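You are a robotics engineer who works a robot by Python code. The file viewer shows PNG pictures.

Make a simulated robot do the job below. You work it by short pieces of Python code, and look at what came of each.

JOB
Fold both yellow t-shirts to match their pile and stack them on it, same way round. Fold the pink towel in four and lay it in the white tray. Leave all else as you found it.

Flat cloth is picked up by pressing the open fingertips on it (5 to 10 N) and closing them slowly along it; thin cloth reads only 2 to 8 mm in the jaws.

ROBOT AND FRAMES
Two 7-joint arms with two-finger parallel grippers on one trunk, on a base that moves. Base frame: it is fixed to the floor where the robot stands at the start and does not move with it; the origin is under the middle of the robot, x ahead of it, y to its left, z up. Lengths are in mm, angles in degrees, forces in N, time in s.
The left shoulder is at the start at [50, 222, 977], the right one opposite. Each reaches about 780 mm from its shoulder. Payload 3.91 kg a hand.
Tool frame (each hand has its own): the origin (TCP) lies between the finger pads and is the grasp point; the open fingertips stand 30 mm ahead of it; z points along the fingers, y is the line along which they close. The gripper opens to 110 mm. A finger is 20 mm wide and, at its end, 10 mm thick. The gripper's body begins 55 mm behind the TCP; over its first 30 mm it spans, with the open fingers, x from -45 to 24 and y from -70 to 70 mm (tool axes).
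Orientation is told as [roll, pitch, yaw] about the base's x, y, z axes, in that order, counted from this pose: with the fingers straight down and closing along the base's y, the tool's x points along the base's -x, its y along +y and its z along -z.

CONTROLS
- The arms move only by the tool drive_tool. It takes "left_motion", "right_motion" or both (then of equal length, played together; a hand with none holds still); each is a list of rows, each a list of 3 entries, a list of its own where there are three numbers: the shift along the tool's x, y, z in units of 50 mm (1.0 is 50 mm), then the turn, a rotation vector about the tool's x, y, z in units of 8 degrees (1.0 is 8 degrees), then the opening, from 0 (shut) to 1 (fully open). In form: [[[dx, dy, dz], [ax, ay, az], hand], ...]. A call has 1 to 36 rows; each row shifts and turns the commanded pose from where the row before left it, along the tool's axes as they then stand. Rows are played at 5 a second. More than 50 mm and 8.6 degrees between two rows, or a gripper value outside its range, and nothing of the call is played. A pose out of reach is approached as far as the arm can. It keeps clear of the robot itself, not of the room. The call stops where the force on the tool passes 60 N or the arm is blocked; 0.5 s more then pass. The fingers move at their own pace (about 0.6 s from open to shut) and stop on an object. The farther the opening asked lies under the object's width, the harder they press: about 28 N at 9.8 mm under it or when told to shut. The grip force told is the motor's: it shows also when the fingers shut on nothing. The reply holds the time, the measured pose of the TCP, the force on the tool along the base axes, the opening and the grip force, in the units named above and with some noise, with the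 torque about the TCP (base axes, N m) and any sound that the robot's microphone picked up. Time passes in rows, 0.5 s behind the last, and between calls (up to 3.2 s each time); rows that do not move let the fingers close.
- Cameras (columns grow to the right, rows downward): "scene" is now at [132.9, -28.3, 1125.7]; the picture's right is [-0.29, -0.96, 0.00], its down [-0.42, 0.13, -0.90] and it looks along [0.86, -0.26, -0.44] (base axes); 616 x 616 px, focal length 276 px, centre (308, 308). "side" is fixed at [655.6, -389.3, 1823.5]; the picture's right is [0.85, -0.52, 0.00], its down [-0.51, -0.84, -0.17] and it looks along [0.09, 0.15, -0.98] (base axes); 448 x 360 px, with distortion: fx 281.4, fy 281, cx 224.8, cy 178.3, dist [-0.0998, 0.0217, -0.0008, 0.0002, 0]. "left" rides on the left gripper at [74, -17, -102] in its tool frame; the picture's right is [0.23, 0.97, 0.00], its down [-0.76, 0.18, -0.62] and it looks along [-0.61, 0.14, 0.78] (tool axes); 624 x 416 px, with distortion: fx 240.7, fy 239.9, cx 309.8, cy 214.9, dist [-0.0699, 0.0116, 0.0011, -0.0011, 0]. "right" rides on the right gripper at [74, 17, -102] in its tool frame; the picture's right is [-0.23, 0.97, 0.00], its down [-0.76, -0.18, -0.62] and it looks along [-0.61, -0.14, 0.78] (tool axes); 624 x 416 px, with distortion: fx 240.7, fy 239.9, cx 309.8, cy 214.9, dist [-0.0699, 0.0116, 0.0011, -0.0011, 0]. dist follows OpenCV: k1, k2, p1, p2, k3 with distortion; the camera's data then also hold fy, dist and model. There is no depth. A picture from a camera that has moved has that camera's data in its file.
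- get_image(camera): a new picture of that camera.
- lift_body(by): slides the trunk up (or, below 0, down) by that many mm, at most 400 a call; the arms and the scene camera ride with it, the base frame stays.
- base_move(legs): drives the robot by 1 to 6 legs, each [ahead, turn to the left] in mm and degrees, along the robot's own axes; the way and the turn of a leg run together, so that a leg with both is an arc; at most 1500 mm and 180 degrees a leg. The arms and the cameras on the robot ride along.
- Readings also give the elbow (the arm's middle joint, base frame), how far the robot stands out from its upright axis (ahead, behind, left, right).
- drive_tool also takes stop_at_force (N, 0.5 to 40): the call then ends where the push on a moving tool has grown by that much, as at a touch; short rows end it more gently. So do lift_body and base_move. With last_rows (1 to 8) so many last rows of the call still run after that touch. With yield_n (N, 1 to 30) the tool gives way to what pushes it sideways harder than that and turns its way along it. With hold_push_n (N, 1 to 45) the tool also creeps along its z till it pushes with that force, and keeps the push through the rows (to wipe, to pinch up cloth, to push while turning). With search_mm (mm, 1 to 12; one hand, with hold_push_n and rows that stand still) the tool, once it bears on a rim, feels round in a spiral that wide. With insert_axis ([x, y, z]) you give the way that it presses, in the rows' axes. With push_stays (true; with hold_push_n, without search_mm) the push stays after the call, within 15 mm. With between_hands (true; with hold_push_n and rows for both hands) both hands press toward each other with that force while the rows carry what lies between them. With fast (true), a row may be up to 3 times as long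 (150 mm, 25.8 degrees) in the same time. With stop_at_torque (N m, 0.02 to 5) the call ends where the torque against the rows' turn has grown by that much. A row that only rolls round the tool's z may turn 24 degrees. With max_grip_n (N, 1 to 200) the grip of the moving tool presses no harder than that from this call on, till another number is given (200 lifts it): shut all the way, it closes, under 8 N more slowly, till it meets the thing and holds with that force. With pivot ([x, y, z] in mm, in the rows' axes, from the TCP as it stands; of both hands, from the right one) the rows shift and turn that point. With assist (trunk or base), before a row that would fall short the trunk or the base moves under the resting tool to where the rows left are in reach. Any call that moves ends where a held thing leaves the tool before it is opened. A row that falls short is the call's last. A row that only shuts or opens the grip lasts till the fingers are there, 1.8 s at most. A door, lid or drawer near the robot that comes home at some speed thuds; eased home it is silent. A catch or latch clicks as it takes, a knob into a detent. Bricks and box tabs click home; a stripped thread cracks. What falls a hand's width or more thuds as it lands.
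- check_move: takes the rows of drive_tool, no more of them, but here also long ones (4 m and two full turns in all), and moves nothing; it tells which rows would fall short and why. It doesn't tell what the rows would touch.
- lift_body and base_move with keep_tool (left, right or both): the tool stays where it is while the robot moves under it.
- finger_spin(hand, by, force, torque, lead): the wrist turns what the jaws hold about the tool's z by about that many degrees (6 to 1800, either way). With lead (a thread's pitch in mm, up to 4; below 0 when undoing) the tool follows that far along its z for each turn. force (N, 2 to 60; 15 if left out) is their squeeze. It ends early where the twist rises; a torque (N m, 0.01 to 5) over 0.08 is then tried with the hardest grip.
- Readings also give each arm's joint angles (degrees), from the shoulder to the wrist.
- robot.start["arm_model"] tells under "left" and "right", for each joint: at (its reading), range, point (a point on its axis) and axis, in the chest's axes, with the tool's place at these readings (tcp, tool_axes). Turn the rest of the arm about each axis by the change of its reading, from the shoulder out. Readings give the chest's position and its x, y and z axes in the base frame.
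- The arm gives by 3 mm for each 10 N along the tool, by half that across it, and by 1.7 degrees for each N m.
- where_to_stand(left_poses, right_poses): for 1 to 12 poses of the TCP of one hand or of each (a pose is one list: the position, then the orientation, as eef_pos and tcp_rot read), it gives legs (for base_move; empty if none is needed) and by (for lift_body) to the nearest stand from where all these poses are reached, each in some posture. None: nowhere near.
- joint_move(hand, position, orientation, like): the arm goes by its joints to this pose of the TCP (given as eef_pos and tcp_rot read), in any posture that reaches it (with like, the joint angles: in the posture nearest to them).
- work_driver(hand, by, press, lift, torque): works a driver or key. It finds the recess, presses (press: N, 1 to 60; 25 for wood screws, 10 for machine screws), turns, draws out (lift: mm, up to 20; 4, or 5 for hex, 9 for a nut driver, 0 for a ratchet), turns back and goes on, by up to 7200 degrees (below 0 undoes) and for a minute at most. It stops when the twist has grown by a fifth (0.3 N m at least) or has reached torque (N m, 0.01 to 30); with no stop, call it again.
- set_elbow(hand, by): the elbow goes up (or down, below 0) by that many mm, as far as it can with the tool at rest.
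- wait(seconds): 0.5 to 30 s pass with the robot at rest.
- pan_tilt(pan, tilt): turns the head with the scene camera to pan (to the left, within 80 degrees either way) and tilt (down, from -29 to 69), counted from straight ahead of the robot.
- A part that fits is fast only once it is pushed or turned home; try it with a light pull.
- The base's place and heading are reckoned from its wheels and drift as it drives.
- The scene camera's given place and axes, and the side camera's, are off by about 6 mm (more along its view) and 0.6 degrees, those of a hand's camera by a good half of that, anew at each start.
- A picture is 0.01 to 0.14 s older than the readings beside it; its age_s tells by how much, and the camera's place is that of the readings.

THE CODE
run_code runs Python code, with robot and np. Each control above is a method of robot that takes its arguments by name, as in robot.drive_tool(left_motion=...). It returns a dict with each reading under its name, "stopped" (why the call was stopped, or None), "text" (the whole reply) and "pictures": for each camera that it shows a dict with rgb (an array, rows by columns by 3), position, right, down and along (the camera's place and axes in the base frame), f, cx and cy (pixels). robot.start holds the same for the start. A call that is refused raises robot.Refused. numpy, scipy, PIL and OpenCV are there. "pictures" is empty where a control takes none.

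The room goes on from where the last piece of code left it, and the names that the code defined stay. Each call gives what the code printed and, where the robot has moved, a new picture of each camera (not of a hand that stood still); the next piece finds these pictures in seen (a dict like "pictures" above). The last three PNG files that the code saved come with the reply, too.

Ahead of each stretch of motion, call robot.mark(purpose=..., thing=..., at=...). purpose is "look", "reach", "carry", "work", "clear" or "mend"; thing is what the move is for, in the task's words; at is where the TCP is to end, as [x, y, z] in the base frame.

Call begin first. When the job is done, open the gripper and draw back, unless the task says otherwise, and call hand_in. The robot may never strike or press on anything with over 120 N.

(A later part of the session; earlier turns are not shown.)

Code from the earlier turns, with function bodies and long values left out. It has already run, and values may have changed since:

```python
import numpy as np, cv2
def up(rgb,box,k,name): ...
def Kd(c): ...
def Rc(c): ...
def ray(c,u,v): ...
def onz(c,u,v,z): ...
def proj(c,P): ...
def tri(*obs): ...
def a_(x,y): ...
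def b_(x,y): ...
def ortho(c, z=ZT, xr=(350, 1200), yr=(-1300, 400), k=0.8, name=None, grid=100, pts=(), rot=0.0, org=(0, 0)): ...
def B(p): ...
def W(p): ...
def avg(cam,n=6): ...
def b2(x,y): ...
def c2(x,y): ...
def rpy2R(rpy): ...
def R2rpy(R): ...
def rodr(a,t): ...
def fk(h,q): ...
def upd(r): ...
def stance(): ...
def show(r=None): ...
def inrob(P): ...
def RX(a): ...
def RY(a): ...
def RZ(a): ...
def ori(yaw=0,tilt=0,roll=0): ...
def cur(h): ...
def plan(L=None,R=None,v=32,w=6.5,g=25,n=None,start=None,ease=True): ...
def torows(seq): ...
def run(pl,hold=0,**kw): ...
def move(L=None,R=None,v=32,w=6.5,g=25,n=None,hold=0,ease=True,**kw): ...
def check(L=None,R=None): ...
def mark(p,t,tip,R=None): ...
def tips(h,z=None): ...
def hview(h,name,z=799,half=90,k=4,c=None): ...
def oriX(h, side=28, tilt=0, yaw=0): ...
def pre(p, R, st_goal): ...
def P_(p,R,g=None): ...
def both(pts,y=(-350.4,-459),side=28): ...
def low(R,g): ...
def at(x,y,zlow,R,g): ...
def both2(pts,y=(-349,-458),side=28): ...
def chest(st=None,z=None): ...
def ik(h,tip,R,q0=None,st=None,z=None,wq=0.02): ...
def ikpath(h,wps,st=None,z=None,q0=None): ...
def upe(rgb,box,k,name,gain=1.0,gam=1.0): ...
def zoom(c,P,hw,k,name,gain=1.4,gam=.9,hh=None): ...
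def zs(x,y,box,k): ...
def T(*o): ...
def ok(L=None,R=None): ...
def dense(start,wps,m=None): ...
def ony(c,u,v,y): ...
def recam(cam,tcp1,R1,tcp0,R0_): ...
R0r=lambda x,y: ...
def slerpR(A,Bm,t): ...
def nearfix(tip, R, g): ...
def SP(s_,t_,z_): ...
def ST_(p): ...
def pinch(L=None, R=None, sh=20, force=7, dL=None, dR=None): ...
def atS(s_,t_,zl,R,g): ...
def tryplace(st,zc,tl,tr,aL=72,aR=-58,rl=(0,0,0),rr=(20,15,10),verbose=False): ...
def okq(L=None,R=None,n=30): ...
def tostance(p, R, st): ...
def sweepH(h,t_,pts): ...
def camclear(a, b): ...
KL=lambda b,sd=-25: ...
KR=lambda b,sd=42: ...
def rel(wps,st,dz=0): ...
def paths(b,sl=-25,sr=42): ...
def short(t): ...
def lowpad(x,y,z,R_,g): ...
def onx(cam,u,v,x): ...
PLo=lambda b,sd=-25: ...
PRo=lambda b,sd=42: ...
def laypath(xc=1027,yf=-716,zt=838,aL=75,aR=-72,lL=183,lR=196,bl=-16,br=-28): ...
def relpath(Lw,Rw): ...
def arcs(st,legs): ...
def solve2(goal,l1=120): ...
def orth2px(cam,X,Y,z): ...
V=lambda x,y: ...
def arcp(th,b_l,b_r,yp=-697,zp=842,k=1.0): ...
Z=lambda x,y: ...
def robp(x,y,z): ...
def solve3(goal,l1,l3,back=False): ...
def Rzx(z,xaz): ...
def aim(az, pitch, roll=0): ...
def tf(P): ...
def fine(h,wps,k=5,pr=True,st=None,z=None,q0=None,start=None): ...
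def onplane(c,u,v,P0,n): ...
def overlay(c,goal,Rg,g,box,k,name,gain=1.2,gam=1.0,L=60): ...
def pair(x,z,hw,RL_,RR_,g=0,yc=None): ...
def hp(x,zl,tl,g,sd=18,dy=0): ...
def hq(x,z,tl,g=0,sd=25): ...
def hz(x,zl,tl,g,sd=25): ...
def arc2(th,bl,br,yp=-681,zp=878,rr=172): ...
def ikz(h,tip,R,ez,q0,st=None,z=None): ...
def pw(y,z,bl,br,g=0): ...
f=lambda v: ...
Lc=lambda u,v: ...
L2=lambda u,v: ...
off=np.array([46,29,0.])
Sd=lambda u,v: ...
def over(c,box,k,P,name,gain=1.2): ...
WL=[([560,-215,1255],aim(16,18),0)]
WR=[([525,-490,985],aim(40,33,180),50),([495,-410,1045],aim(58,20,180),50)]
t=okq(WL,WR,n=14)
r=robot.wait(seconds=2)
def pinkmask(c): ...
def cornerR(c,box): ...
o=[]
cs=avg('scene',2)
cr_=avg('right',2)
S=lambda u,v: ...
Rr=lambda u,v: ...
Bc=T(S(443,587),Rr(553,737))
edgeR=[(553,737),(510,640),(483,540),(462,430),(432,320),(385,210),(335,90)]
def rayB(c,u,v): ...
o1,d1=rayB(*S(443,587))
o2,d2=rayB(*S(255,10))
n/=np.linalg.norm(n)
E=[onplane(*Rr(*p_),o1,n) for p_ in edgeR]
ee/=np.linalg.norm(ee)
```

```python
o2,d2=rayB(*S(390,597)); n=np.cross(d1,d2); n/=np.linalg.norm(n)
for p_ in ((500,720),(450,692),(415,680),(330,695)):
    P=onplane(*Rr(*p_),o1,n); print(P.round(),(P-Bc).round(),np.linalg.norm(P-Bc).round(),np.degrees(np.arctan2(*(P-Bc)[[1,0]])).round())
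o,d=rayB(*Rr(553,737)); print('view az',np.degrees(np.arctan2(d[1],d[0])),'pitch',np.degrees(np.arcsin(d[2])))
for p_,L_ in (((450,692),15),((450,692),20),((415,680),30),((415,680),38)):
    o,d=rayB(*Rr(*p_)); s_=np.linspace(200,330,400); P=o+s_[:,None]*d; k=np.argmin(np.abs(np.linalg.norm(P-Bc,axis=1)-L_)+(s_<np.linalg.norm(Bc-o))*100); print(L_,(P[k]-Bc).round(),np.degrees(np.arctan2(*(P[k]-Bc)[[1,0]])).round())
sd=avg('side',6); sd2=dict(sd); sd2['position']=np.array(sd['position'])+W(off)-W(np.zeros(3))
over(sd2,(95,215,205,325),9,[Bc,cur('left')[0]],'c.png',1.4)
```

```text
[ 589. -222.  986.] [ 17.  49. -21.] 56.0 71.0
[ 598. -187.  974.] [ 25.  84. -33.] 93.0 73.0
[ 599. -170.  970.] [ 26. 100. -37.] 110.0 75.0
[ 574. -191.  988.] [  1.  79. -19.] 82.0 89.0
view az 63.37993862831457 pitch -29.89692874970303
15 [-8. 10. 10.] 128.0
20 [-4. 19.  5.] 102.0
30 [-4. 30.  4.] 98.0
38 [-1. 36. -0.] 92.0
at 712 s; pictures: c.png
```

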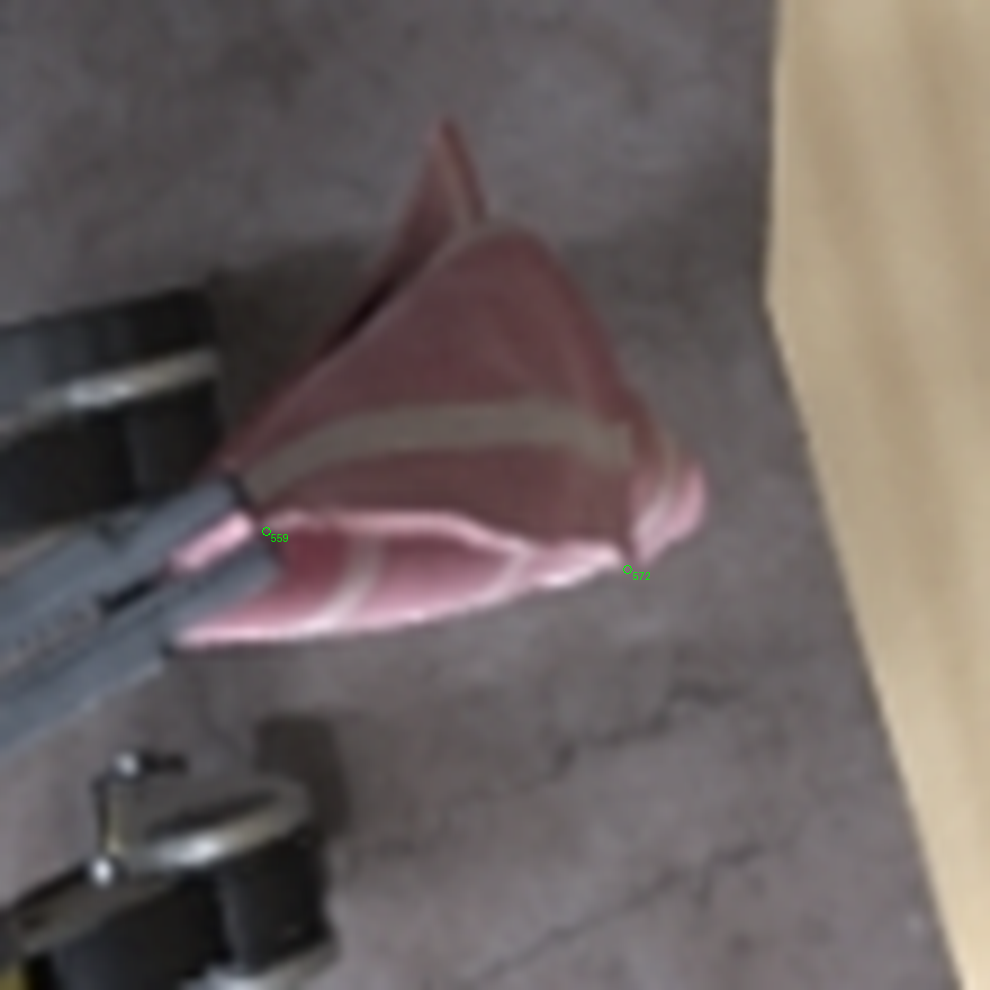

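```python
RB=aim(72,13,180); tb=np.array([579.5,-246,1016.])
WR=[(tb-85*RB[:,2],RB,36),(tb-35*RB[:,2],RB,36)]
fine('right',WR+[(tb,RB,36)]); t=okq(None,WR+[(tb,RB,36)],n=12); print(short(t))
mark('reach','pink towel',tb,RB)
if t.startswith('every'):
    r=move(R=WR,v=26)
    cs=avg('scene',2); cr2=avg('right',2)
    upe(cr2['rgb'],(200,40,420,260),4,'b.png',1.2,1.0); upe(cs['rgb'],(230,180,350,290),8,'a.png',1.1,1.0)
```

```text
[ 554. -325. 1035.] q [ 79.  45. -81. 103. -52.  23. -46.] err 0.0 0.0 elb [ 308. -755. 1071.] wr [ 488. -529. 1085.]
[ 569. -278. 1024.] q [ 81.  37. -85.  97. -55.  19. -44.] err 0.0 0.0 elb [ 337. -719. 1072.] wr [ 503. -482. 1073.]
[ 580. -246. 1016.] q [ 81.  30. -86.  92. -56.  17. -43.] err 0.0 0.0 elb [ 354. -691. 1070.] wr [ 513. -450. 1065.]
every row is in reach
t 713.8 stop None stance [  47.1 -329.    -1.1] chest z 1109.5
  left p [ 532.2 -222.8 1264.4] rpyB [ -0.6 -72.2  16.5] F [ 1.8  0.1 -1. ] gap 3.0 gf 22.8 elb [ 326.7   10.  1268. ] q [ 125.   28.  -85.  109. -127.  104.  -94.]
  right p [ 559.2 -305.3 1029.5] rpyB [  -0.6   77.1 -108.3] F [-5.1 -4.  -2.5] gap 35.7 gf 0.2 elb [ 335.6 -717.3 1069. ] q [ 80.  37. -84.  97. -54.  20. -45.]
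  tip right [ 568.1 -277.5 1022.8] err [-0.8  1.  -1.1] ang 0.3 rows 7
["right joints allow a turn about the tool's z of: [320.0, -140.0]", 'stops so far: 2']
at 714 s; pictures: scene, right, side, b.png, a.png
```

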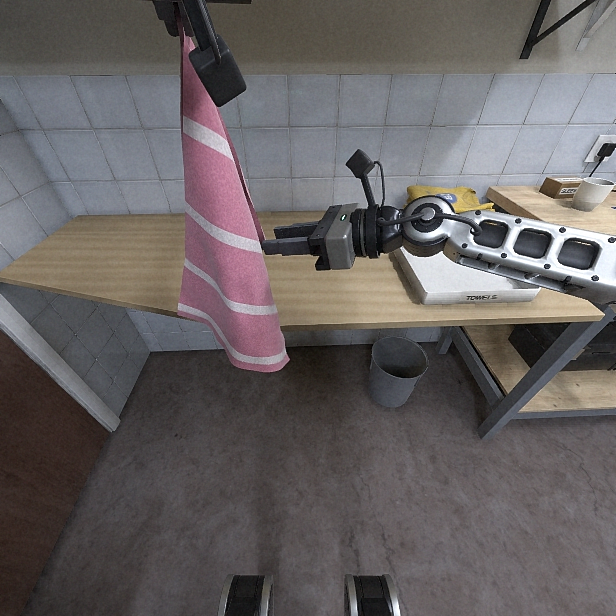

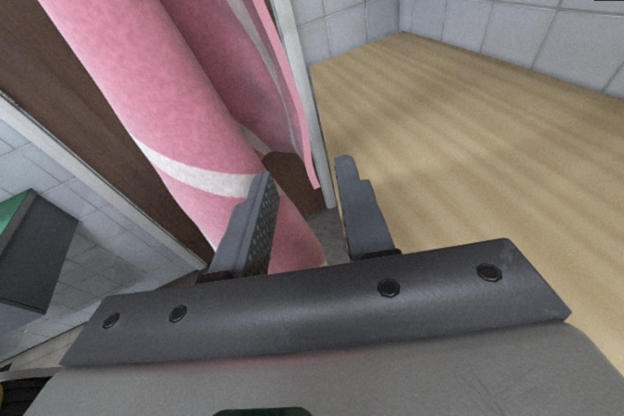

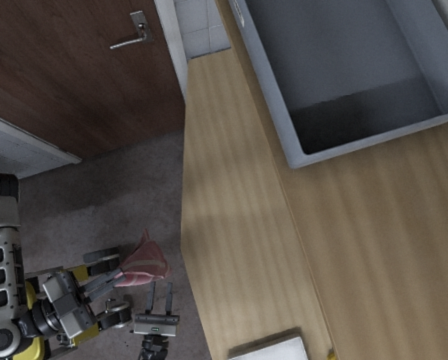

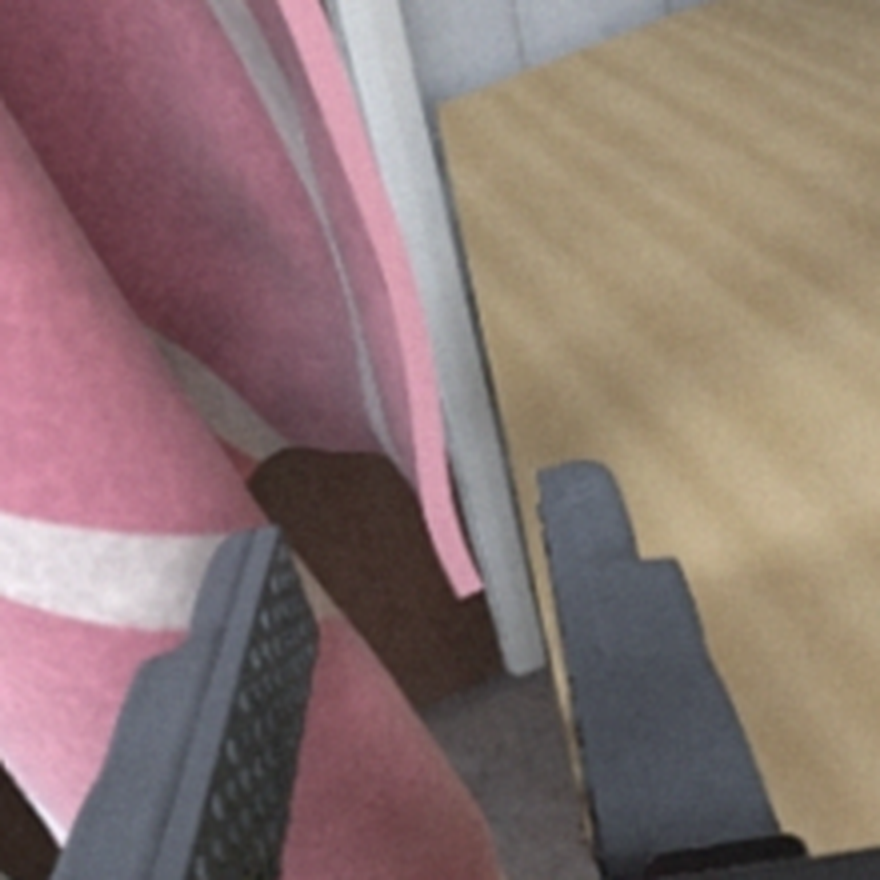

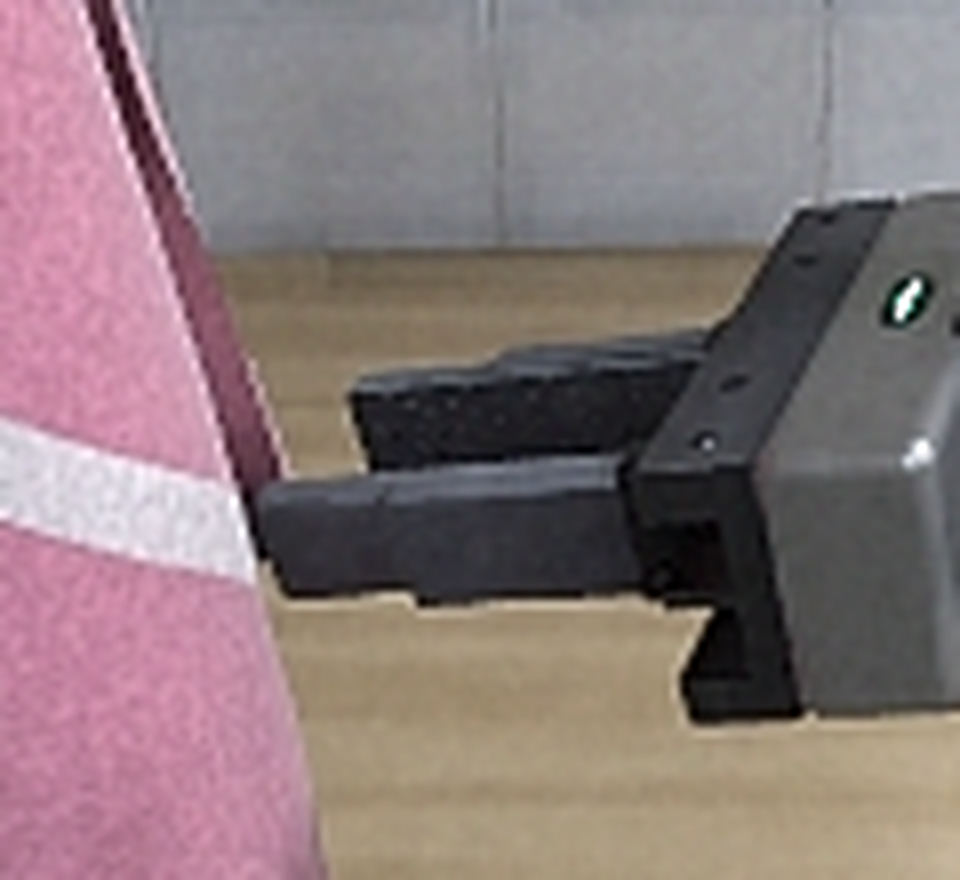

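```python
Bc2=T(Rr(553,737),(cr2,200+472/4-.4,40+594/4-.4)); Bc3=T(Rr(553,737),(cr2,200+472/4-.4,40+594/4-.4),S(443,587))
p,R_,g=cur('right'); print(tf(Bc2),tf(Bc3))
Bm=(Bc2+Bc3)/2; d=tf(Bm)
tb=p+R_@np.array([d[0]+14,d[1]*0.8,d[2]+25]); print(tb)
```

```text
[ 570.2 -279.1 1013.6] [array([0.9, 0.4]), array([-1.4, -0.9])]
[ 572.4 -271.5 1006.5] [array([0.3, 2.8]), array([-0.4, -1.9]), array([-0.1, -1.1])]
[-9.2  2.5  1.1] [-14.3   2.3  10.4]
[ 579.2 -249.  1018.1]
at 714 s; pictures: none, as the robot has not moved
```

```python
tb=p+R_@np.array([0.5,1.5,33])
r=move(R=[(tb,RB,34)],n=3)
r=move(R=[(tb,RB,0)],n=3,hold=2)
cs=avg('scene',2); cr2=avg('right',2)
upe(cr2['rgb'],(200,40,420,260),4,'b.png',1.2,1.0); upe(cs['rgb'],(210,180,330,290),8,'a.png',1.1,1.0)
```

```text
t 715.4 stop None stance [  47.1 -329.    -1.1] chest z 1109.5
  left p [ 532.3 -222.8 1264.3] rpyB [ -0.6 -72.1  16.5] F [ 2.   0.1 -0.9] gap 3.0 gf 22.8 elb [ 326.7   10.  1268. ] q [ 125.   28.  -85.  109. -127.  104.  -94.]
  right p [ 571.2 -275.4 1023. ] rpyB [  -0.1   76.6 -108.3] F [-6.  -3.9 -3. ] gap 35.7 gf 0.1 elb [ 352.4 -690.3 1072. ] q [ 82.  31. -87.  92. -55.  17. -43.]
  tip right [ 580.3 -247.7 1016. ] err [ 1.  -0.5  0.1] ang 0.4 rows 3
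["right joints allow a turn about the tool's z of: [320.0, -140.0]", 'stops so far: 2']
t 716.9 stop None stance [  47.1 -329.    -1.1] chest z 1109.5
  left p [ 532.3 -222.6 1264.4] rpyB [ -0.7 -72.1  16.5] F [ 2.   0.2 -0.7] gap 3.0 gf 23.4 elb [ 326.7   10.  1268. ] q [ 125.   28.  -85.  109. -127.  104.  -94.]
  right p [ 569.8 -275.2 1022.9] rpyB [   0.6   77.2 -107.4] F [-5.3 -4.  -4.2] gap 2.9 gf 27.5 elb [ 351.5 -690.6 1068. ] q [ 81.  31. -86.  92. -55.  18. -44.]
  tip right [ 578.9 -247.4 1016.3] err [-0.5 -0.2  0.3] ang 0.2 rows 5
['left_mean force: [2.04, -0.37, -0.75]', 'right_mean force: [-6.21, -2.51, -3.66]', "right joints allow a turn about the tool's z of: [320.0, -140.0]", 'stops so far: 2']
at 717 s; pictures: scene, right, side, b.png, a.png
```

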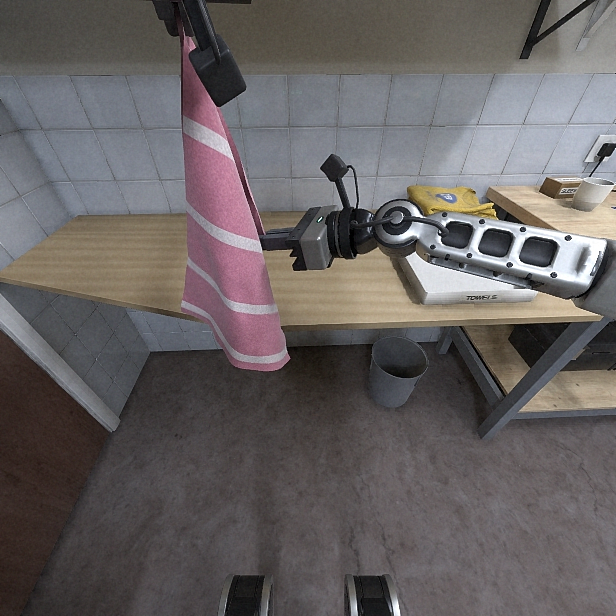

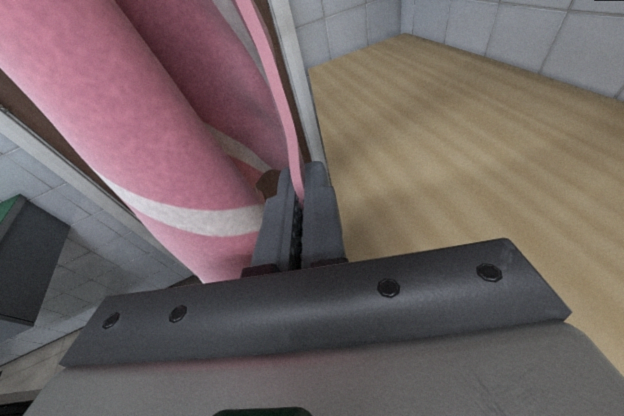

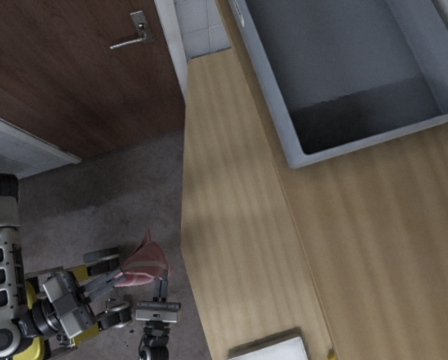

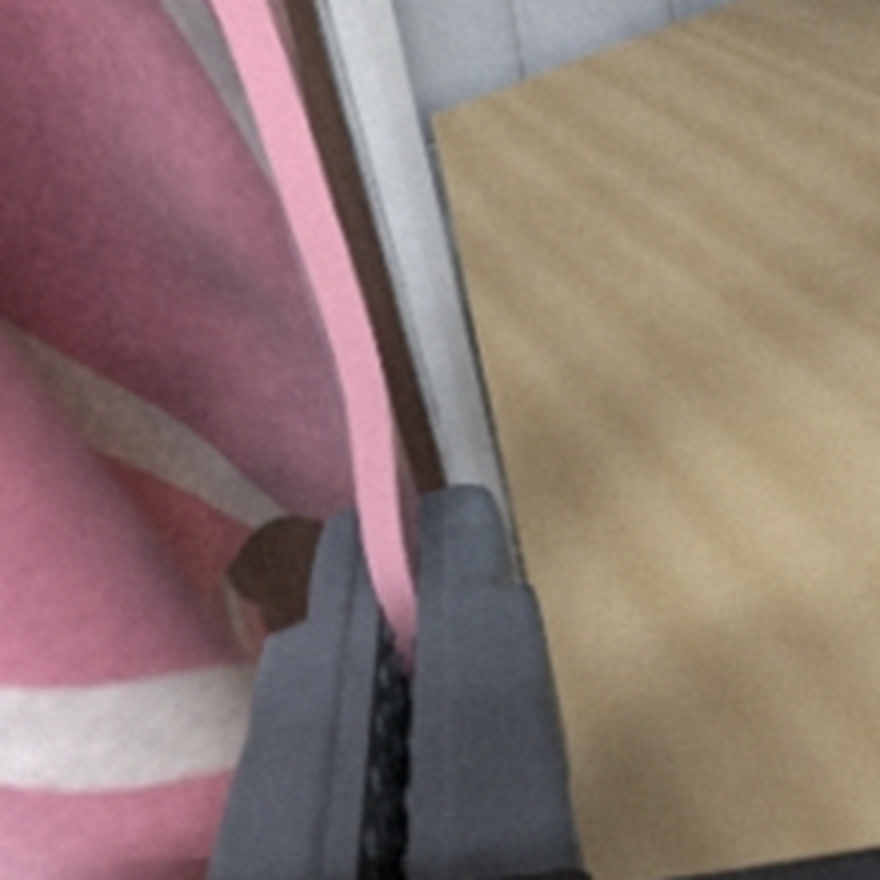

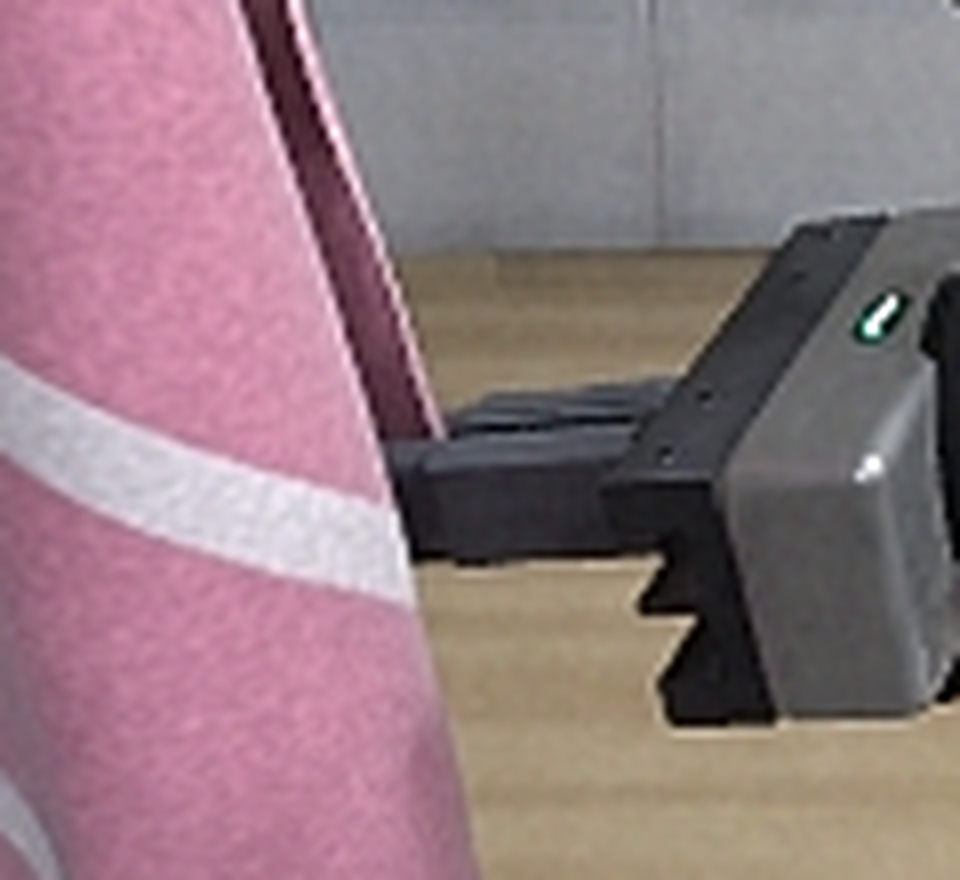

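```python
def TL(phi,al=20,be=0):
    # left hand entering across the side edge; phi>0: cloth trails toward the robot
    s=np.array([-np.sin(np.radians(phi)),0,-np.cos(np.radians(phi))]); e=np.array([0,-1.,0]); a=np.radians(al)
    f=np.cos(a)*e-np.sin(a)*s; x=np.sin(a)*e+np.cos(a)*s; R_=np.stack([x,np.cross(f,x),f],1)
    return RX(be)@R_
TR=lambda phi,sd=12:oriX('right',sd,-phi)
print(TL(0,0).round(2),aim(-90,0).round(2),TL(80,20,30)[:,2].round(2),TR(40)[:,2].round(2))
yL,yR=-222,-460
SL=[([540,-215,1215],aim(-35,14),0),([500,yL,1150],TL(0,12,18),0)]
SR=[([545,-350,1045],slerpR(RB,TR(0),0.45),0),([500,yR,1140],TR(-5),0)]
ql=fine('left',SL); qr=fine('right',SR)
pl=plan(SL,SR); print([int(np.linalg.norm(a[0]-b[0])) for a,b in zip(pl['left'],pl['right'])],[int(camclear(a,b)) for a,b in zip(pl['left'],pl['right'])])
st3=np.array([295,-335,0.])
LL=[([745,yL,1100],TL(0,12,18)),([900,yL,945],TL(35,25,18)),([815,yL,985],TL(0,12,18)),([700,yL,930],TL(-40,10,22)),([650,yL,835],TL(-75,10,32))]
LR=[([745,yR,1090],TR(0)),([900,yR,940],TR(15)),([815,yR,975],TR(-5)),([700,yR,925],TR(-30)),([655,yR,825],TR(-50))]
fine('left',LL,st=st3,q0=ql,start=LL[0]); fine('right',LR,st=st3,q0=qr,start=LR[0])
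```

```text
[[ 0.  1.  0.]
 [ 0.  0. -1.]
 [-1.  0.  0.]] [[-0.  1.  0.]
 [ 0.  0. -1.]
 [-1.  0. -0.]] [ 0.3 -0.8 -0.4] [-0.6  0.2 -0.8]
[ 540 -215 1215] q [ 110.   64.  -78.  124. -110.   46. -136.] err 0.0 0.0 elb [ 244.  148. 1165.] wr [ 365.  -93. 1268.]
[ 500 -222 1150] q [  54.    6.   16.  112.  -90.  112. -171.] err 50.3 27.1 elb [351. -76. 949.] wr [ 434.  -13. 1218.]
[ 545 -350 1045] q [104.  39. -94.  94. -56.  51. -35.] err 0.0 0.0 elb [ 325. -730. 1168.] wr [ 510. -509. 1193.]
[ 500 -460 1140] q [127.  34. -97.  84. -57.  94. -39.] err 0.0 0.0 elb [ 296. -708. 1263.] wr [ 481. -506. 1354.]
[241, 240, 237, 234, 230, 226, 223, 220, 217, 216, 215, 214, 213, 213, 215, 219, 224, 233, 238] [127, 123, 116, 111, 107, 105, 106, 110, 115, 121, 126, 133, 143, 154, 166, 179, 192, 204, 210]
[ 745 -222 1100] q [  45.   12.   10.  116.  -90.  104. -171.] err 56.3 32.2 elb [565. -48. 918.] wr [ 668.  -24. 1187.]
[ 900 -222  945] q [  83.   35. -119.   53. -146.  -66.  -91.] err 0.0 0.0 elb [ 597.   42. 1070.] wr [847.  -9. 934.]
[ 815 -222  985] q [  96.   45. -121.   73. -163.  -66. -114.] err 0.0 0.0 elb [ 566.   87. 1122.] wr [ 815.   -3. 1008.]
[ 700 -222  930] q [ 110.   52. -143.   98. -163.  -57. -165.] err 0.0 0.0 elb [ 532.  114. 1160.] wr [725. -10. 984.]
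[ 650 -222  835] q [ 105.   40. -146.   97. -163.  -49. -171.] err 53.9 30.4 elb [ 577.   70. 1154.] wr [725. -65. 946.]
[ 745 -460 1090] q [ 123.   36. -100.   88.  -57.   91.  -37.] err 0.0 0.0 elb [ 558. -717. 1243.] wr [ 745. -506. 1305.]
[ 900 -460  940] q [  95.   -1. -105.    8.  -60.  101.  -78.] err 12.6 4.5 elb [ 642. -533. 1130.] wr [ 929. -509. 1150.]
[ 815 -460  975] q [ 110.   34. -105.   84.  -69.   76.  -43.] err 0.0 0.0 elb [ 589. -707. 1192.] wr [ 796. -506. 1189.]
[ 700 -460  925] q [ 110.   52. -111.  137. -116.   63.   -1.] err 0.0 0.0 elb [ 532. -782. 1171.] wr [ 592. -506. 1111.]
[ 655 -460  825] q [ 107.   19. -146.  143. -163.   80.   54.] err 13.2 8.0 elb [ 623. -643. 1177.] wr [ 504. -472.  976.]
at 717 s; pictures: none, as the robot has not moved
```

```python
yL,yR=-222,-458
SL=[([545,-215,1240],aim(-25,12),0),([520,yL,1215],aim(-52,0),0)]
SR=[([550,-365,1075],slerpR(RB,TR(-30),0.45),0),([520,yR,1200],TR(-30),0)]
ql=fine('left',SL); qr=fine('right',SR)
pl=plan(SL,SR); print([int(np.linalg.norm(a[0]-b[0])) for a,b in zip(pl['left'],pl['right'])],[int(camclear(a,b)) for a,b in zip(pl['left'],pl['right'])])
print(short(okq(SL,SR,n=18)))
st3=np.array([205,-332,-1.])
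LL=[([860,yL,1215],aim(-52,0)),([740,yL,1080],aim(-52,3)),([590,yL,960],aim(-50,12)),([660,yL,975],TL(25,35,12)@np.eye(3)),([760,yL,920],TL(55,45,20)),([830,yL,835],TL(80,45,35))]
LR=[([860,yR,1200],TR(-35)),([740,yR,1070],TR(-30)),([590,yR,950],TR(-25)),([660,yR,965],TR(-5)),([760,yR,910],TR(15)),([815,yR,825],TR(35))]
fine('left',LL,st=st3,q0=ql,start=LL[0]); fine('right',LR,st=st3,q0=qr,start=LR[0])
```

```text
[ 545 -215 1240] q [ 115.   58.  -78.  125. -121.   58. -121.] err 0.0 0.0 elb [ 262.  132. 1185.] wr [ 350. -124. 1286.]
[ 520 -222 1215] q [ 101.   72.  -79.  125.  -88.   16. -167.] err 0.0 0.0 elb [ 212.  168. 1133.] wr [ 384.  -49. 1215.]
[ 550 -365 1075] q [ 113.   44. -100.  104.  -67.   40.  -28.] err 0.0 0.0 elb [ 299. -751. 1195.] wr [ 470. -519. 1211.]
[ 520 -458 1200] q [ 139.   39. -101.   95.  -68.   80.  -37.] err 0.0 0.0 elb [ 254. -726. 1291.] wr [ 412. -504. 1386.]
[241, 240, 237, 233, 230, 227, 224, 223, 222, 221, 221, 222, 225, 232, 236] [127, 124, 118, 114, 112, 111, 113, 118, 120, 122, 127, 136, 147, 160, 168]
every row is in reach
[ 860 -222 1215] q [ 102.   49.  -89.   90.  -90.    9. -171.] err 11.7 10.8 elb [ 469.   96. 1154.] wr [ 691.  -81. 1208.]
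[ 740 -222 1080] q [ 114.   63. -123.  114. -104.  -12. -161.] err 0.0 0.0 elb [ 403.  146. 1160.] wr [ 605.  -49. 1091.]
[ 590 -222  960] q [   3.   77.  -28.  143. -162.   11. -134.] err 0.0 0.0 elb [ 286.  177. 1035.] wr [ 452.  -57. 1006.]
[ 660 -222  975] q [  42.   59.  -67.   98. -163.  -51. -106.] err 0.0 0.0 elb [380. 134. 989.] wr [607. -22. 901.]
[ 760 -222  920] q [  44.   52.  -69.   91. -153.  -28.  -95.] err 0.0 0.0 elb [405. 111. 974.] wr [633. -45. 889.]
[ 830 -222  835] q [  62.   45.  -88.   82. -149.   -3.  -81.] err 0.0 0.0 elb [ 461.   82. 1006.] wr [677. -79. 902.]
[ 860 -458 1200] q [ 123.   16. -102.   45.  -71.   74.  -64.] err 0.0 0.0 elb [ 496. -620. 1266.] wr [ 737. -504. 1376.]
[ 740 -458 1070] q [ 125.   38. -109.   99.  -81.   63.  -34.] err 0.0 0.0 elb [ 451. -729. 1246.] wr [ 632. -504. 1256.]
[ 590 -458  950] q [ 123.   50. -117.  136. -100.   60.   -4.] err 0.0 0.0 elb [ 424. -774. 1215.] wr [ 499. -504. 1145.]
[ 660 -458  965] q [ 116.   39. -110.  102.  -69.   70.  -34.] err 0.0 0.0 elb [ 469. -733. 1209.] wr [ 641. -504. 1179.]
[ 760 -458  910] q [  97.   12. -108.   38.  -56.   94.  -65.] err 0.0 0.0 elb [ 544. -601. 1137.] wr [ 816. -504. 1118.]
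[ 815 -458  825] q [  84.   -1. -108.    8.  -56.   95.  -76.] err 51.2 18.7 elb [ 546. -535. 1070.] wr [ 832. -516. 1032.]
at 720 s; pictures: scene, side
```

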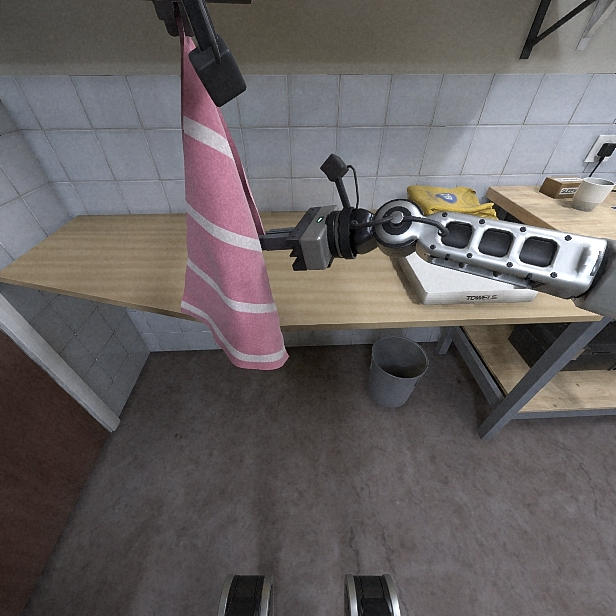

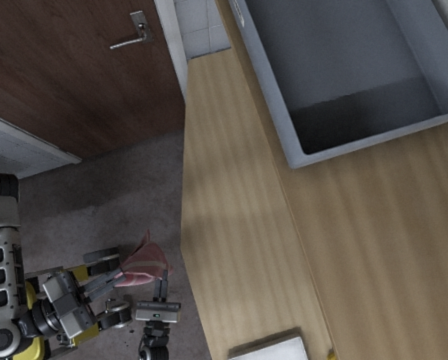

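```python
SL=[([545,-215,1240],aim(-8,16),0),([530,yL,1215],aim(-30,14),0)]
SR=[([555,-370,1070],slerpR(RB,TR(-30),0.45),0),([530,yR,1205],TR(-30),0)]
ql=fine('left',SL); qr=fine('right',SR)
pl=plan(SL,SR); print([int(np.linalg.norm(a[0]-b[0])) for a,b in zip(pl['left'],pl['right'])],[int(camclear(a,b)) for a,b in zip(pl['left'],pl['right'])])
st3=np.array([265,-333,-1.])
LL=[([850,yL,1215],aim(-25,16)),([740,yL,1080],aim(-28,30)),([595,yL,960],aim(-35,52)),([660,yL,975],aim(-35,48,20)),([760,yL,920],aim(-35,48,50)),([830,yL,835],aim(-35,48,70))]
LR=[([850,yR,1200],TR(-35)),([740,yR,1070],TR(-28)),([595,yR,950],TR(-10)),([660,yR,965],TR(-3)),([760,yR,910],TR(5)),([810,yR,825],TR(8))]
fine('left',LL,st=st3,q0=ql,start=LL[0]); fine('right',LR,st=st3,q0=qr,start=LR[0]); print([int(camclear(a,b)) for a,b in zip(LL,LR)])
```

```text
[ 545 -215 1240] q [ 120.   46.  -80.  124. -125.   81. -107.] err 0.0 0.0 elb [ 295.   89. 1223.] wr [ 336. -186. 1301.]
[ 530 -222 1215] q [ 112.   61.  -77.  128. -118.   53. -125.] err 0.0 0.0 elb [ 253.  141. 1173.] wr [ 345. -115. 1268.]
[ 555 -370 1070] q [ 112.   45. -100.  103.  -66.   41.  -30.] err 0.0 0.0 elb [ 299. -752. 1189.] wr [ 475. -524. 1206.]
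[ 530 -458 1205] q [ 138.   37. -100.   92.  -68.   81.  -38.] err 0.0 0.0 elb [ 259. -720. 1291.] wr [ 422. -504. 1391.]
[241, 241, 238, 235, 232, 230, 229, 228, 226, 225, 227, 232, 236] [127, 124, 120, 117, 116, 118, 120, 120, 123, 129, 139, 152, 157]
[ 850 -222 1215] q [ 109.   50.  -81.  108. -120.   50. -131.] err 0.0 0.0 elb [ 517.  100. 1181.] wr [ 658. -133. 1276.]
[ 740 -222 1080] q [ 104.   61.  -86.  134. -122.   58. -122.] err 0.0 0.0 elb [ 478.  137. 1150.] wr [ 572. -133. 1190.]
[ 595 -222  960] q [  91.   60.  -79.  143. -101.   74. -130.] err 25.5 9.1 elb [ 491.  132. 1117.] wr [ 535. -151. 1153.]
[ 660 -222  975] q [  82.   63.  -74.  143. -116.   70. -110.] err 0.0 0.0 elb [ 477.  141. 1094.] wr [ 539. -138. 1138.]
[ 760 -222  920] q [  73.   55.  -75.  121. -122.   60.  -94.] err 0.0 0.0 elb [ 504.  116. 1058.] wr [ 639. -138. 1083.]
[ 830 -222  835] q [  63.   45.  -76.  100. -125.   49.  -85.] err 0.0 0.0 elb [ 524.   83. 1014.] wr [ 709. -138.  998.]
[ 850 -458 1200] q [ 130.   28. -102.   72.  -73.   74.  -49.] err 0.0 0.0 elb [ 521. -682. 1281.] wr [ 727. -504. 1376.]
[ 740 -458 1070] q [ 129.   43. -108.  111.  -80.   67.  -27.] err 0.0 0.0 elb [ 489. -750. 1250.] wr [ 639. -504. 1260.]
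[ 595 -458  950] q [ 124.   50. -114.  136.  -80.   64.  -10.] err 0.0 0.0 elb [ 480. -776. 1219.] wr [ 558. -504. 1162.]
[ 660 -458  965] q [ 120.   44. -112.  115.  -68.   69.  -27.] err 0.0 0.0 elb [ 508. -753. 1216.] wr [ 649. -504. 1180.]
[ 760 -458  910] q [ 106.   30. -112.   81.  -62.   74.  -46.] err 0.0 0.0 elb [ 567. -694. 1174.] wr [ 779. -504. 1124.]
[ 810 -458  825] q [  92.   19. -112.   56.  -61.   74.  -60.] err 0.0 0.0 elb [ 597. -641. 1114.] wr [ 840. -504. 1038.]
[140, 137, 132, 138, 149, 147]
at 720 s; pictures: none, as the robot has not moved
```

```python
mark('work','pink towel',SR[-1][0],SR[-1][1])
r=move(L=SL,R=SR,n=15)
r=robot.wait(seconds=1); upd(r)
cs=avg('scene',3)
upe(cs['rgb'],(170,0,470,440),3,'a.png',1.1,1.0)
```

```text
t 723.3 stop None stance [  47.1 -329.    -1.1] chest z 1110.2
  left p [ 504.  -211.2 1222.8] rpyB [ -1.1 -76.4 -29.4] F [ 1.8 -5.9  0.3] gap 3.4 gf 24.3 elb [ 258.1  141.1 1172. ] q [ 111.   61.  -76.  129. -119.   54. -124.]
  right p [ 515.  -461.4 1230.2] rpyB [ 30.3  10.6 -83.7] F [ 0.   6.3 -2. ] gap 2.9 gf 28.0 elb [ 258.2 -717.5 1293. ] q [ 138.   37. -101.   92.  -68.   80.  -39.]
  tip left [ 529.1 -226.  1215.7] err [-0.9 -4.   0.7] ang 0.7 rows 15
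  tip right [ 529.5 -455.  1204.7] err [-0.5  3.  -0.3] ang 0.4 rows 15
["left joints allow a turn about the tool's z of: [50.0, -350.0]", "right joints allow a turn about the tool's z of: [230.0, -130.0]", 'stops so far: 2']
at 725 s; pictures: scene, right, left, side, a.png
```

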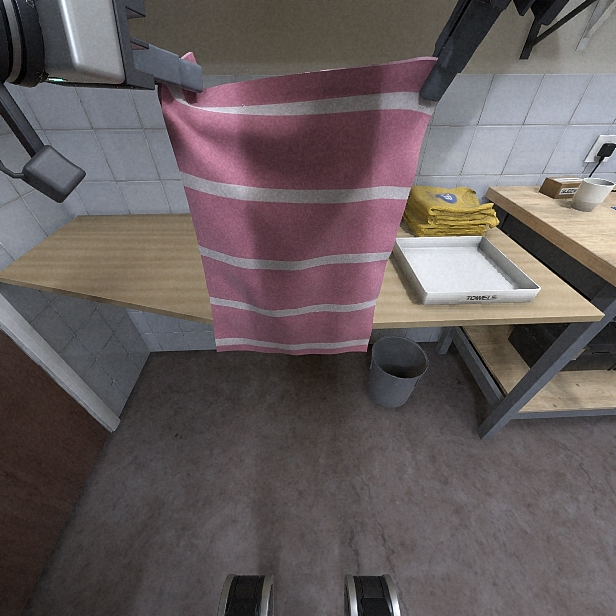

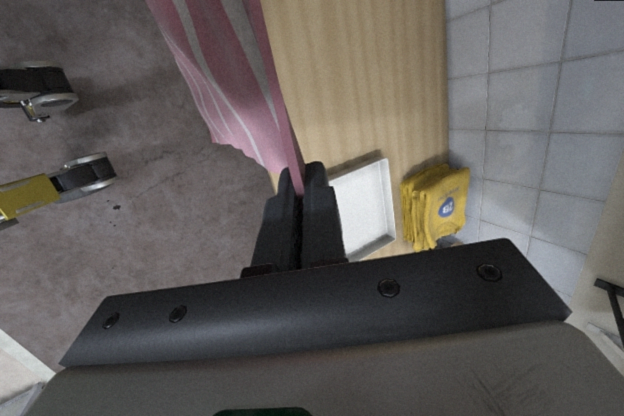

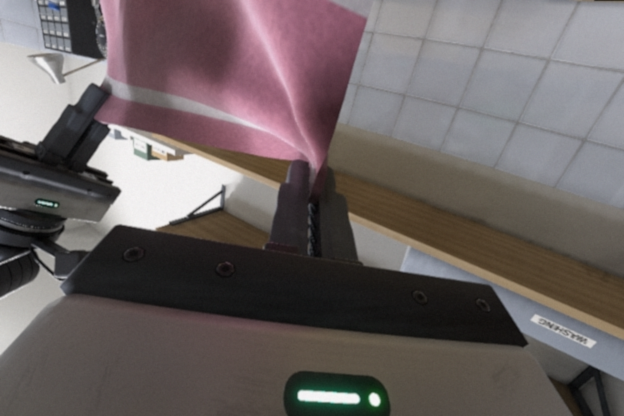

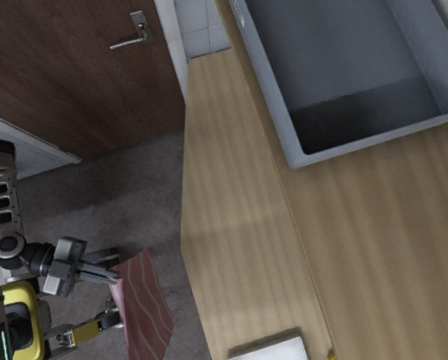

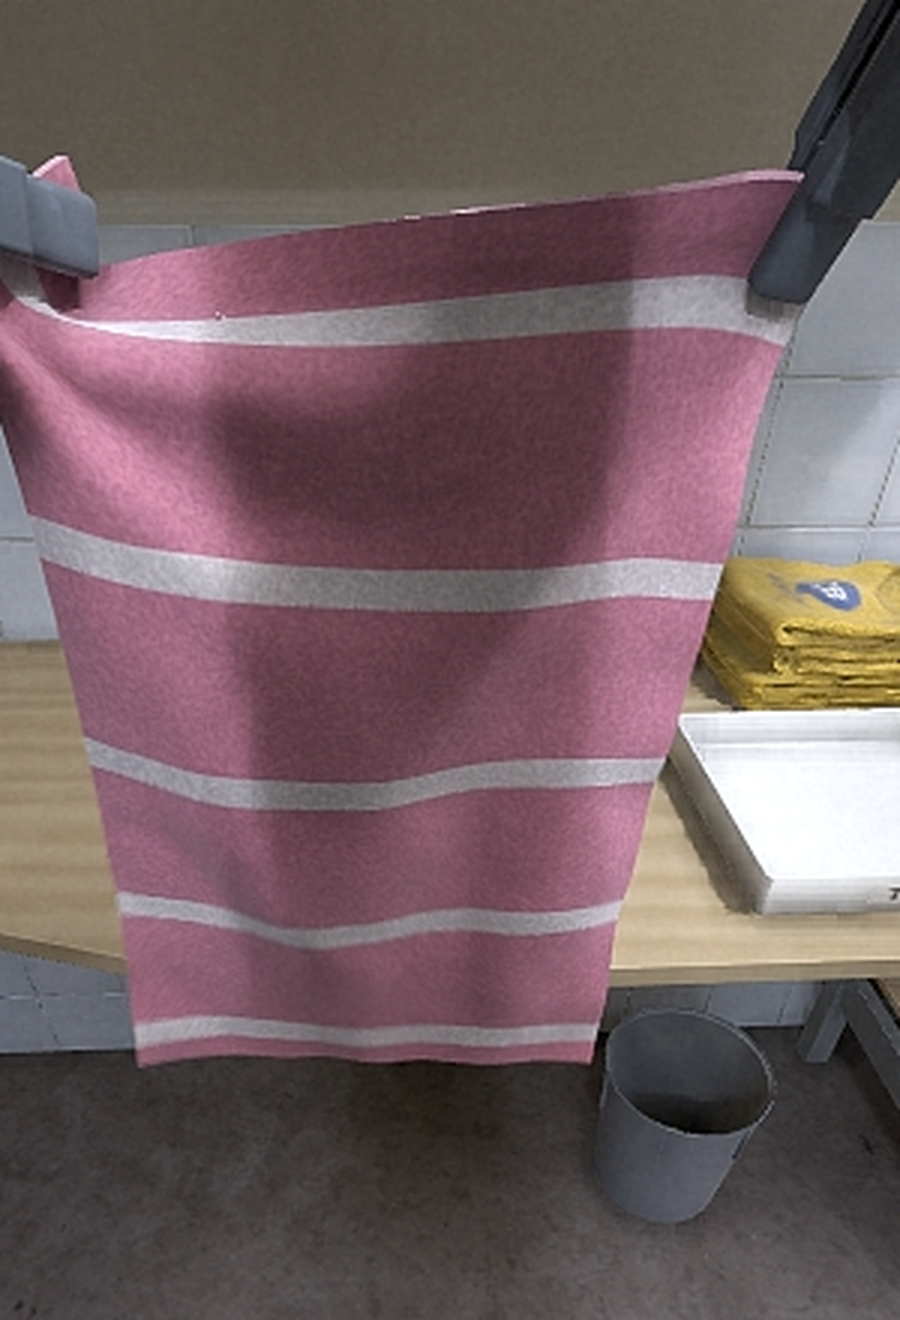

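```python
cs=avg('scene',2); cr_=avg('right',2); sd=avg('side',3); sd2=dict(sd); sd2['position']=np.array(sd['position'])+W(off)-W(np.zeros(3))
upe(cs['rgb'],(190,300,400,380),5,'a.png',1.1,1.0); upe(cr_['rgb'],(120,0,340,220),4,'b.png',1.1,1.0); upe(sd['rgb'],(90,230,200,360),7,'c.png',1.4,1.0)
for X in (520,545):
    print(X,[onx(cs,170+u/3,v/3,X).round().tolist() for u,v in ((140,1066),(590,1064),(90,752),(660,770),(800,175),(62,157))])
```

```text
520 [[520.0, -158.0, 800.0], [520.0, -455.0, 793.0], [520.0, -186.0, 1033.0], [520.0, -457.0, 1019.0], [520.0, -458.0, 1233.0], [520.0, -231.0, 1237.0]]
545 [[545.0, -145.0, 769.0], [545.0, -464.0, 761.0], [545.0, -176.0, 1018.0], [545.0, -466.0, 1004.0], [545.0, -467.0, 1233.0], [545.0, -223.0, 1238.0]]
at 727 s; pictures: a.png, b.png, c.png
```

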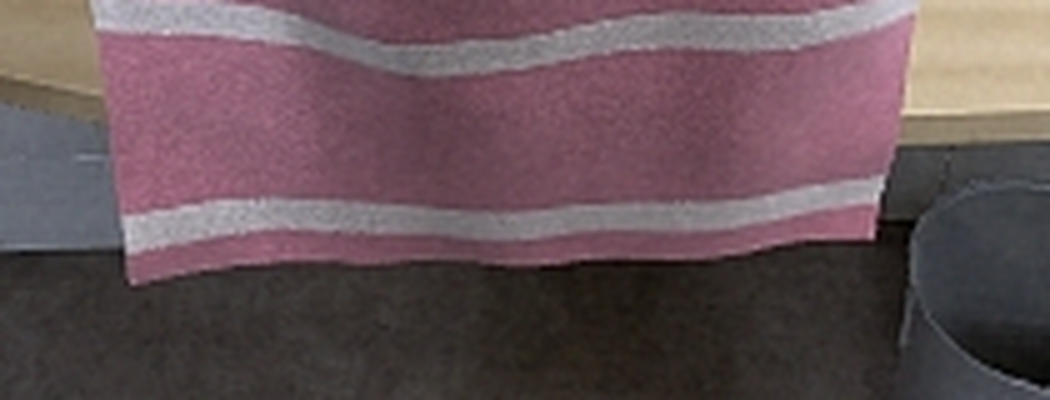

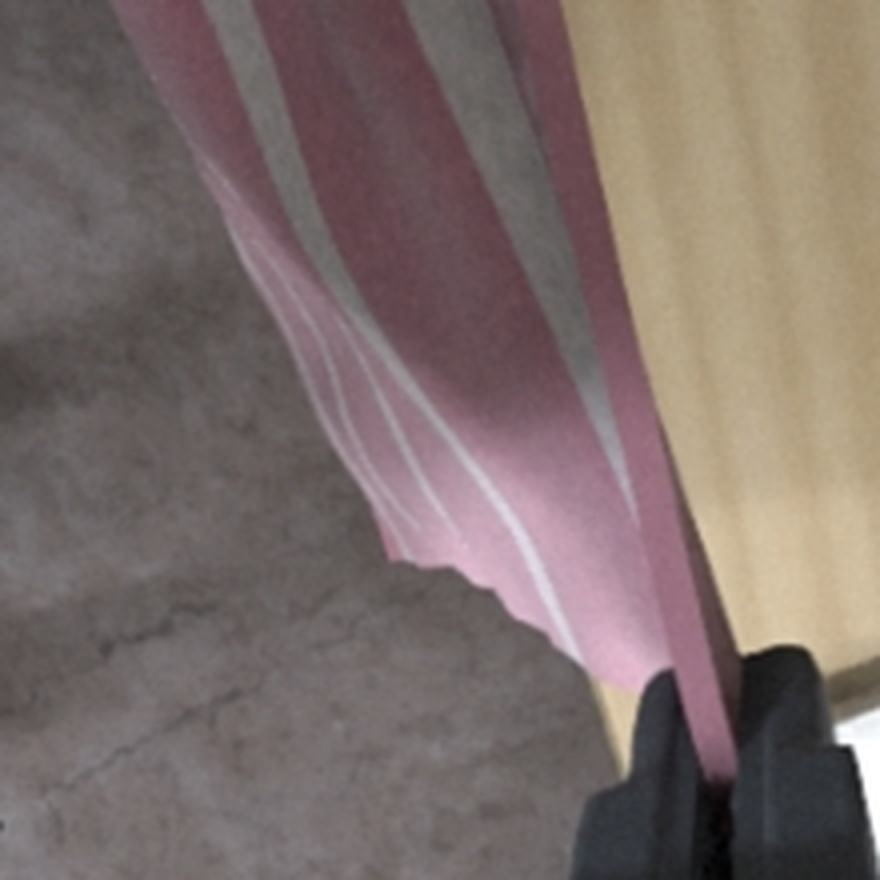

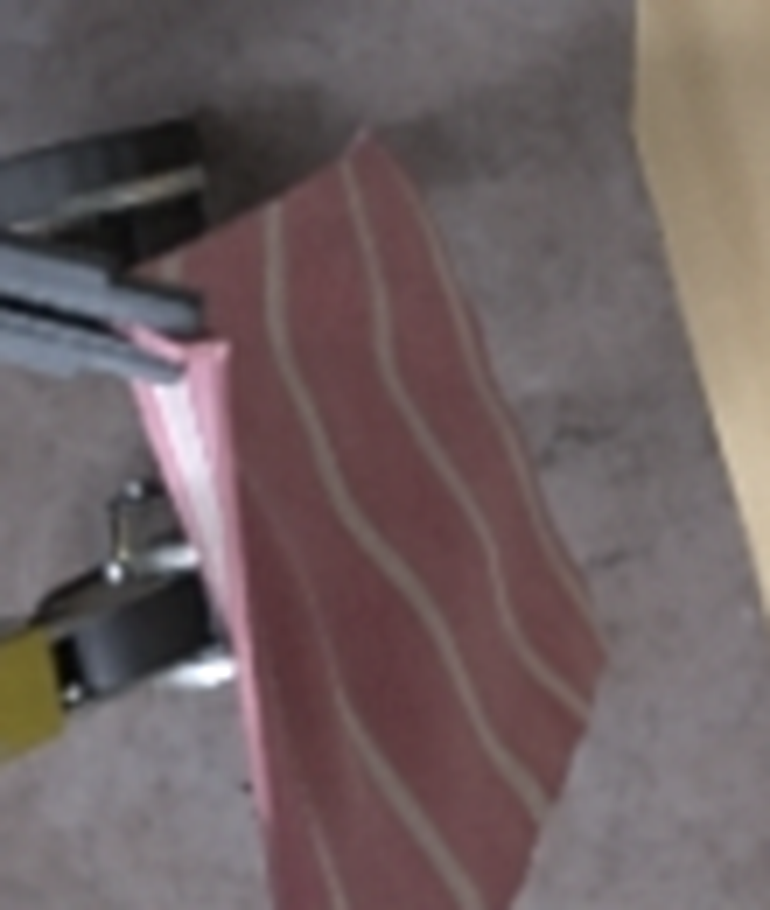

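```python
D=T((cs,190+876/5-.4,300+240/5-.4),(cr_,120+390/4-.4,560/4-.4))
D2=T((cs,190+876/5-.4,300+240/5-.4),(sd2,90+607/7-.4,230+660/7-.4))
C=T((cs,190+131/5-.4,300+286/5-.4),(sd2,90+365/7-.4,230+128/7-.4))
print(np.linalg.norm(C-D2),cur('left')[0],cur('right')[0])
```

```text
[ 516.8 -442.9  820.4] [array([-2. , -0.4]), array([0.1, 2. ])]
[ 521.5 -450.4  813.9] [array([ 1. , -0.2]), array([-0.1, -0.6])]
[ 483.8 -171.1  840.6] [array([-1.3,  0.3]), array([0.4, 0.5])]
283.1300937731628 [ 529.  -226.  1215.5] [ 529.5 -455.  1204.8]
at 727 s; pictures: none, as the robot has not moved
```

```python
yL,yR=-230,-453
WL=[([672,yL,1222],aim(-30,14),0)]; WR=[([650,yR,1222],TR(-35),0)]
fine('left',WL); fine('right',WR); t=okq(WL,WR,n=8); print(short(t))
mark('work','pink towel',[865,yR,1222],TR(-35))
if t.startswith('every'):
    r=move(L=WL,R=WR,n=8)
    r=robot.base_move(legs=[[212,0]]); upd(r); print(r['stopped'],stance())
    r=robot.wait(seconds=1.5); upd(r); show()
    cs=avg('scene',2); sd=avg('side',3)
    print([B(onz(cs,u,v,800)).round() for u,v in ((330,440),)])
```

```text
[ 672 -230 1222] q [ 106.   46.  -81.   96. -114.   41. -143.] err 0.0 0.0 elb [ 317.   88. 1176.] wr [ 487. -123. 1275.]
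[ 650 -453 1222] q [ 130.   23. -102.   62.  -71.   76.  -55.] err 0.0 0.0 elb [ 311. -654. 1286.] wr [ 527. -499. 1398.]
every row is in reach
t 729.3 stop None stance [  47.  -328.9   -1.1] chest z 1109.4
  left p [ 646.8 -213.7 1229.3] rpyB [  0.2 -75.7 -30.2] F [ 0.6 -5.8  0.4] gap 3.2 gf 23.7 elb [ 316.8   89.  1177. ] q [ 107.   46.  -81.   96. -114.   42. -143.]
  right p [ 632.8 -459.6 1246.7] rpyB [ 35.6   9.5 -82.9] F [-2.9  4.8 -0.3] gap 2.9 gf 28.1 elb [ 309.6 -651.7 1286. ] q [ 130.   23. -102.   61.  -71.   76.  -56.]
  tip left [ 672.  -228.2 1221.9] err [-0.   1.8 -0.1] ang 0.3 rows 8
  tip right [ 649.7 -453.5 1222.6] err [-0.3 -0.5  0.6] ang 0.3 rows 8
["left joints allow a turn about the tool's z of: [30.0, -360.0]", "right joints allow a turn about the tool's z of: [240.0, -110.0]", 'stops so far: 2']
None [ 255.7 -330.9   -0.8]
t 732.8 stop None stance [ 256.2 -330.9   -0.8] chest z 1109.4
  left p [ 854.9 -214.  1229.7] rpyB [ -0.4 -76.  -29.5] F [ 2.2 -2.9 -0.5] gap 3.2 gf 23.0 elb [ 523.5   88.  1177. ] q [ 107.   46.  -81.   96. -114.   41. -143.]
  right p [ 842.8 -456.9 1247.2] rpyB [ 35.5   9.4 -82.4] F [-0.7  0.8  0.7] gap 2.9 gf 27.5 elb [ 521.3 -652.5 1286. ] q [ 130.   23. -102.   61.  -71.   76.  -56.]
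[array([ 562., -368.,  800.])]
at 733 s; pictures: scene, right, left, side
```

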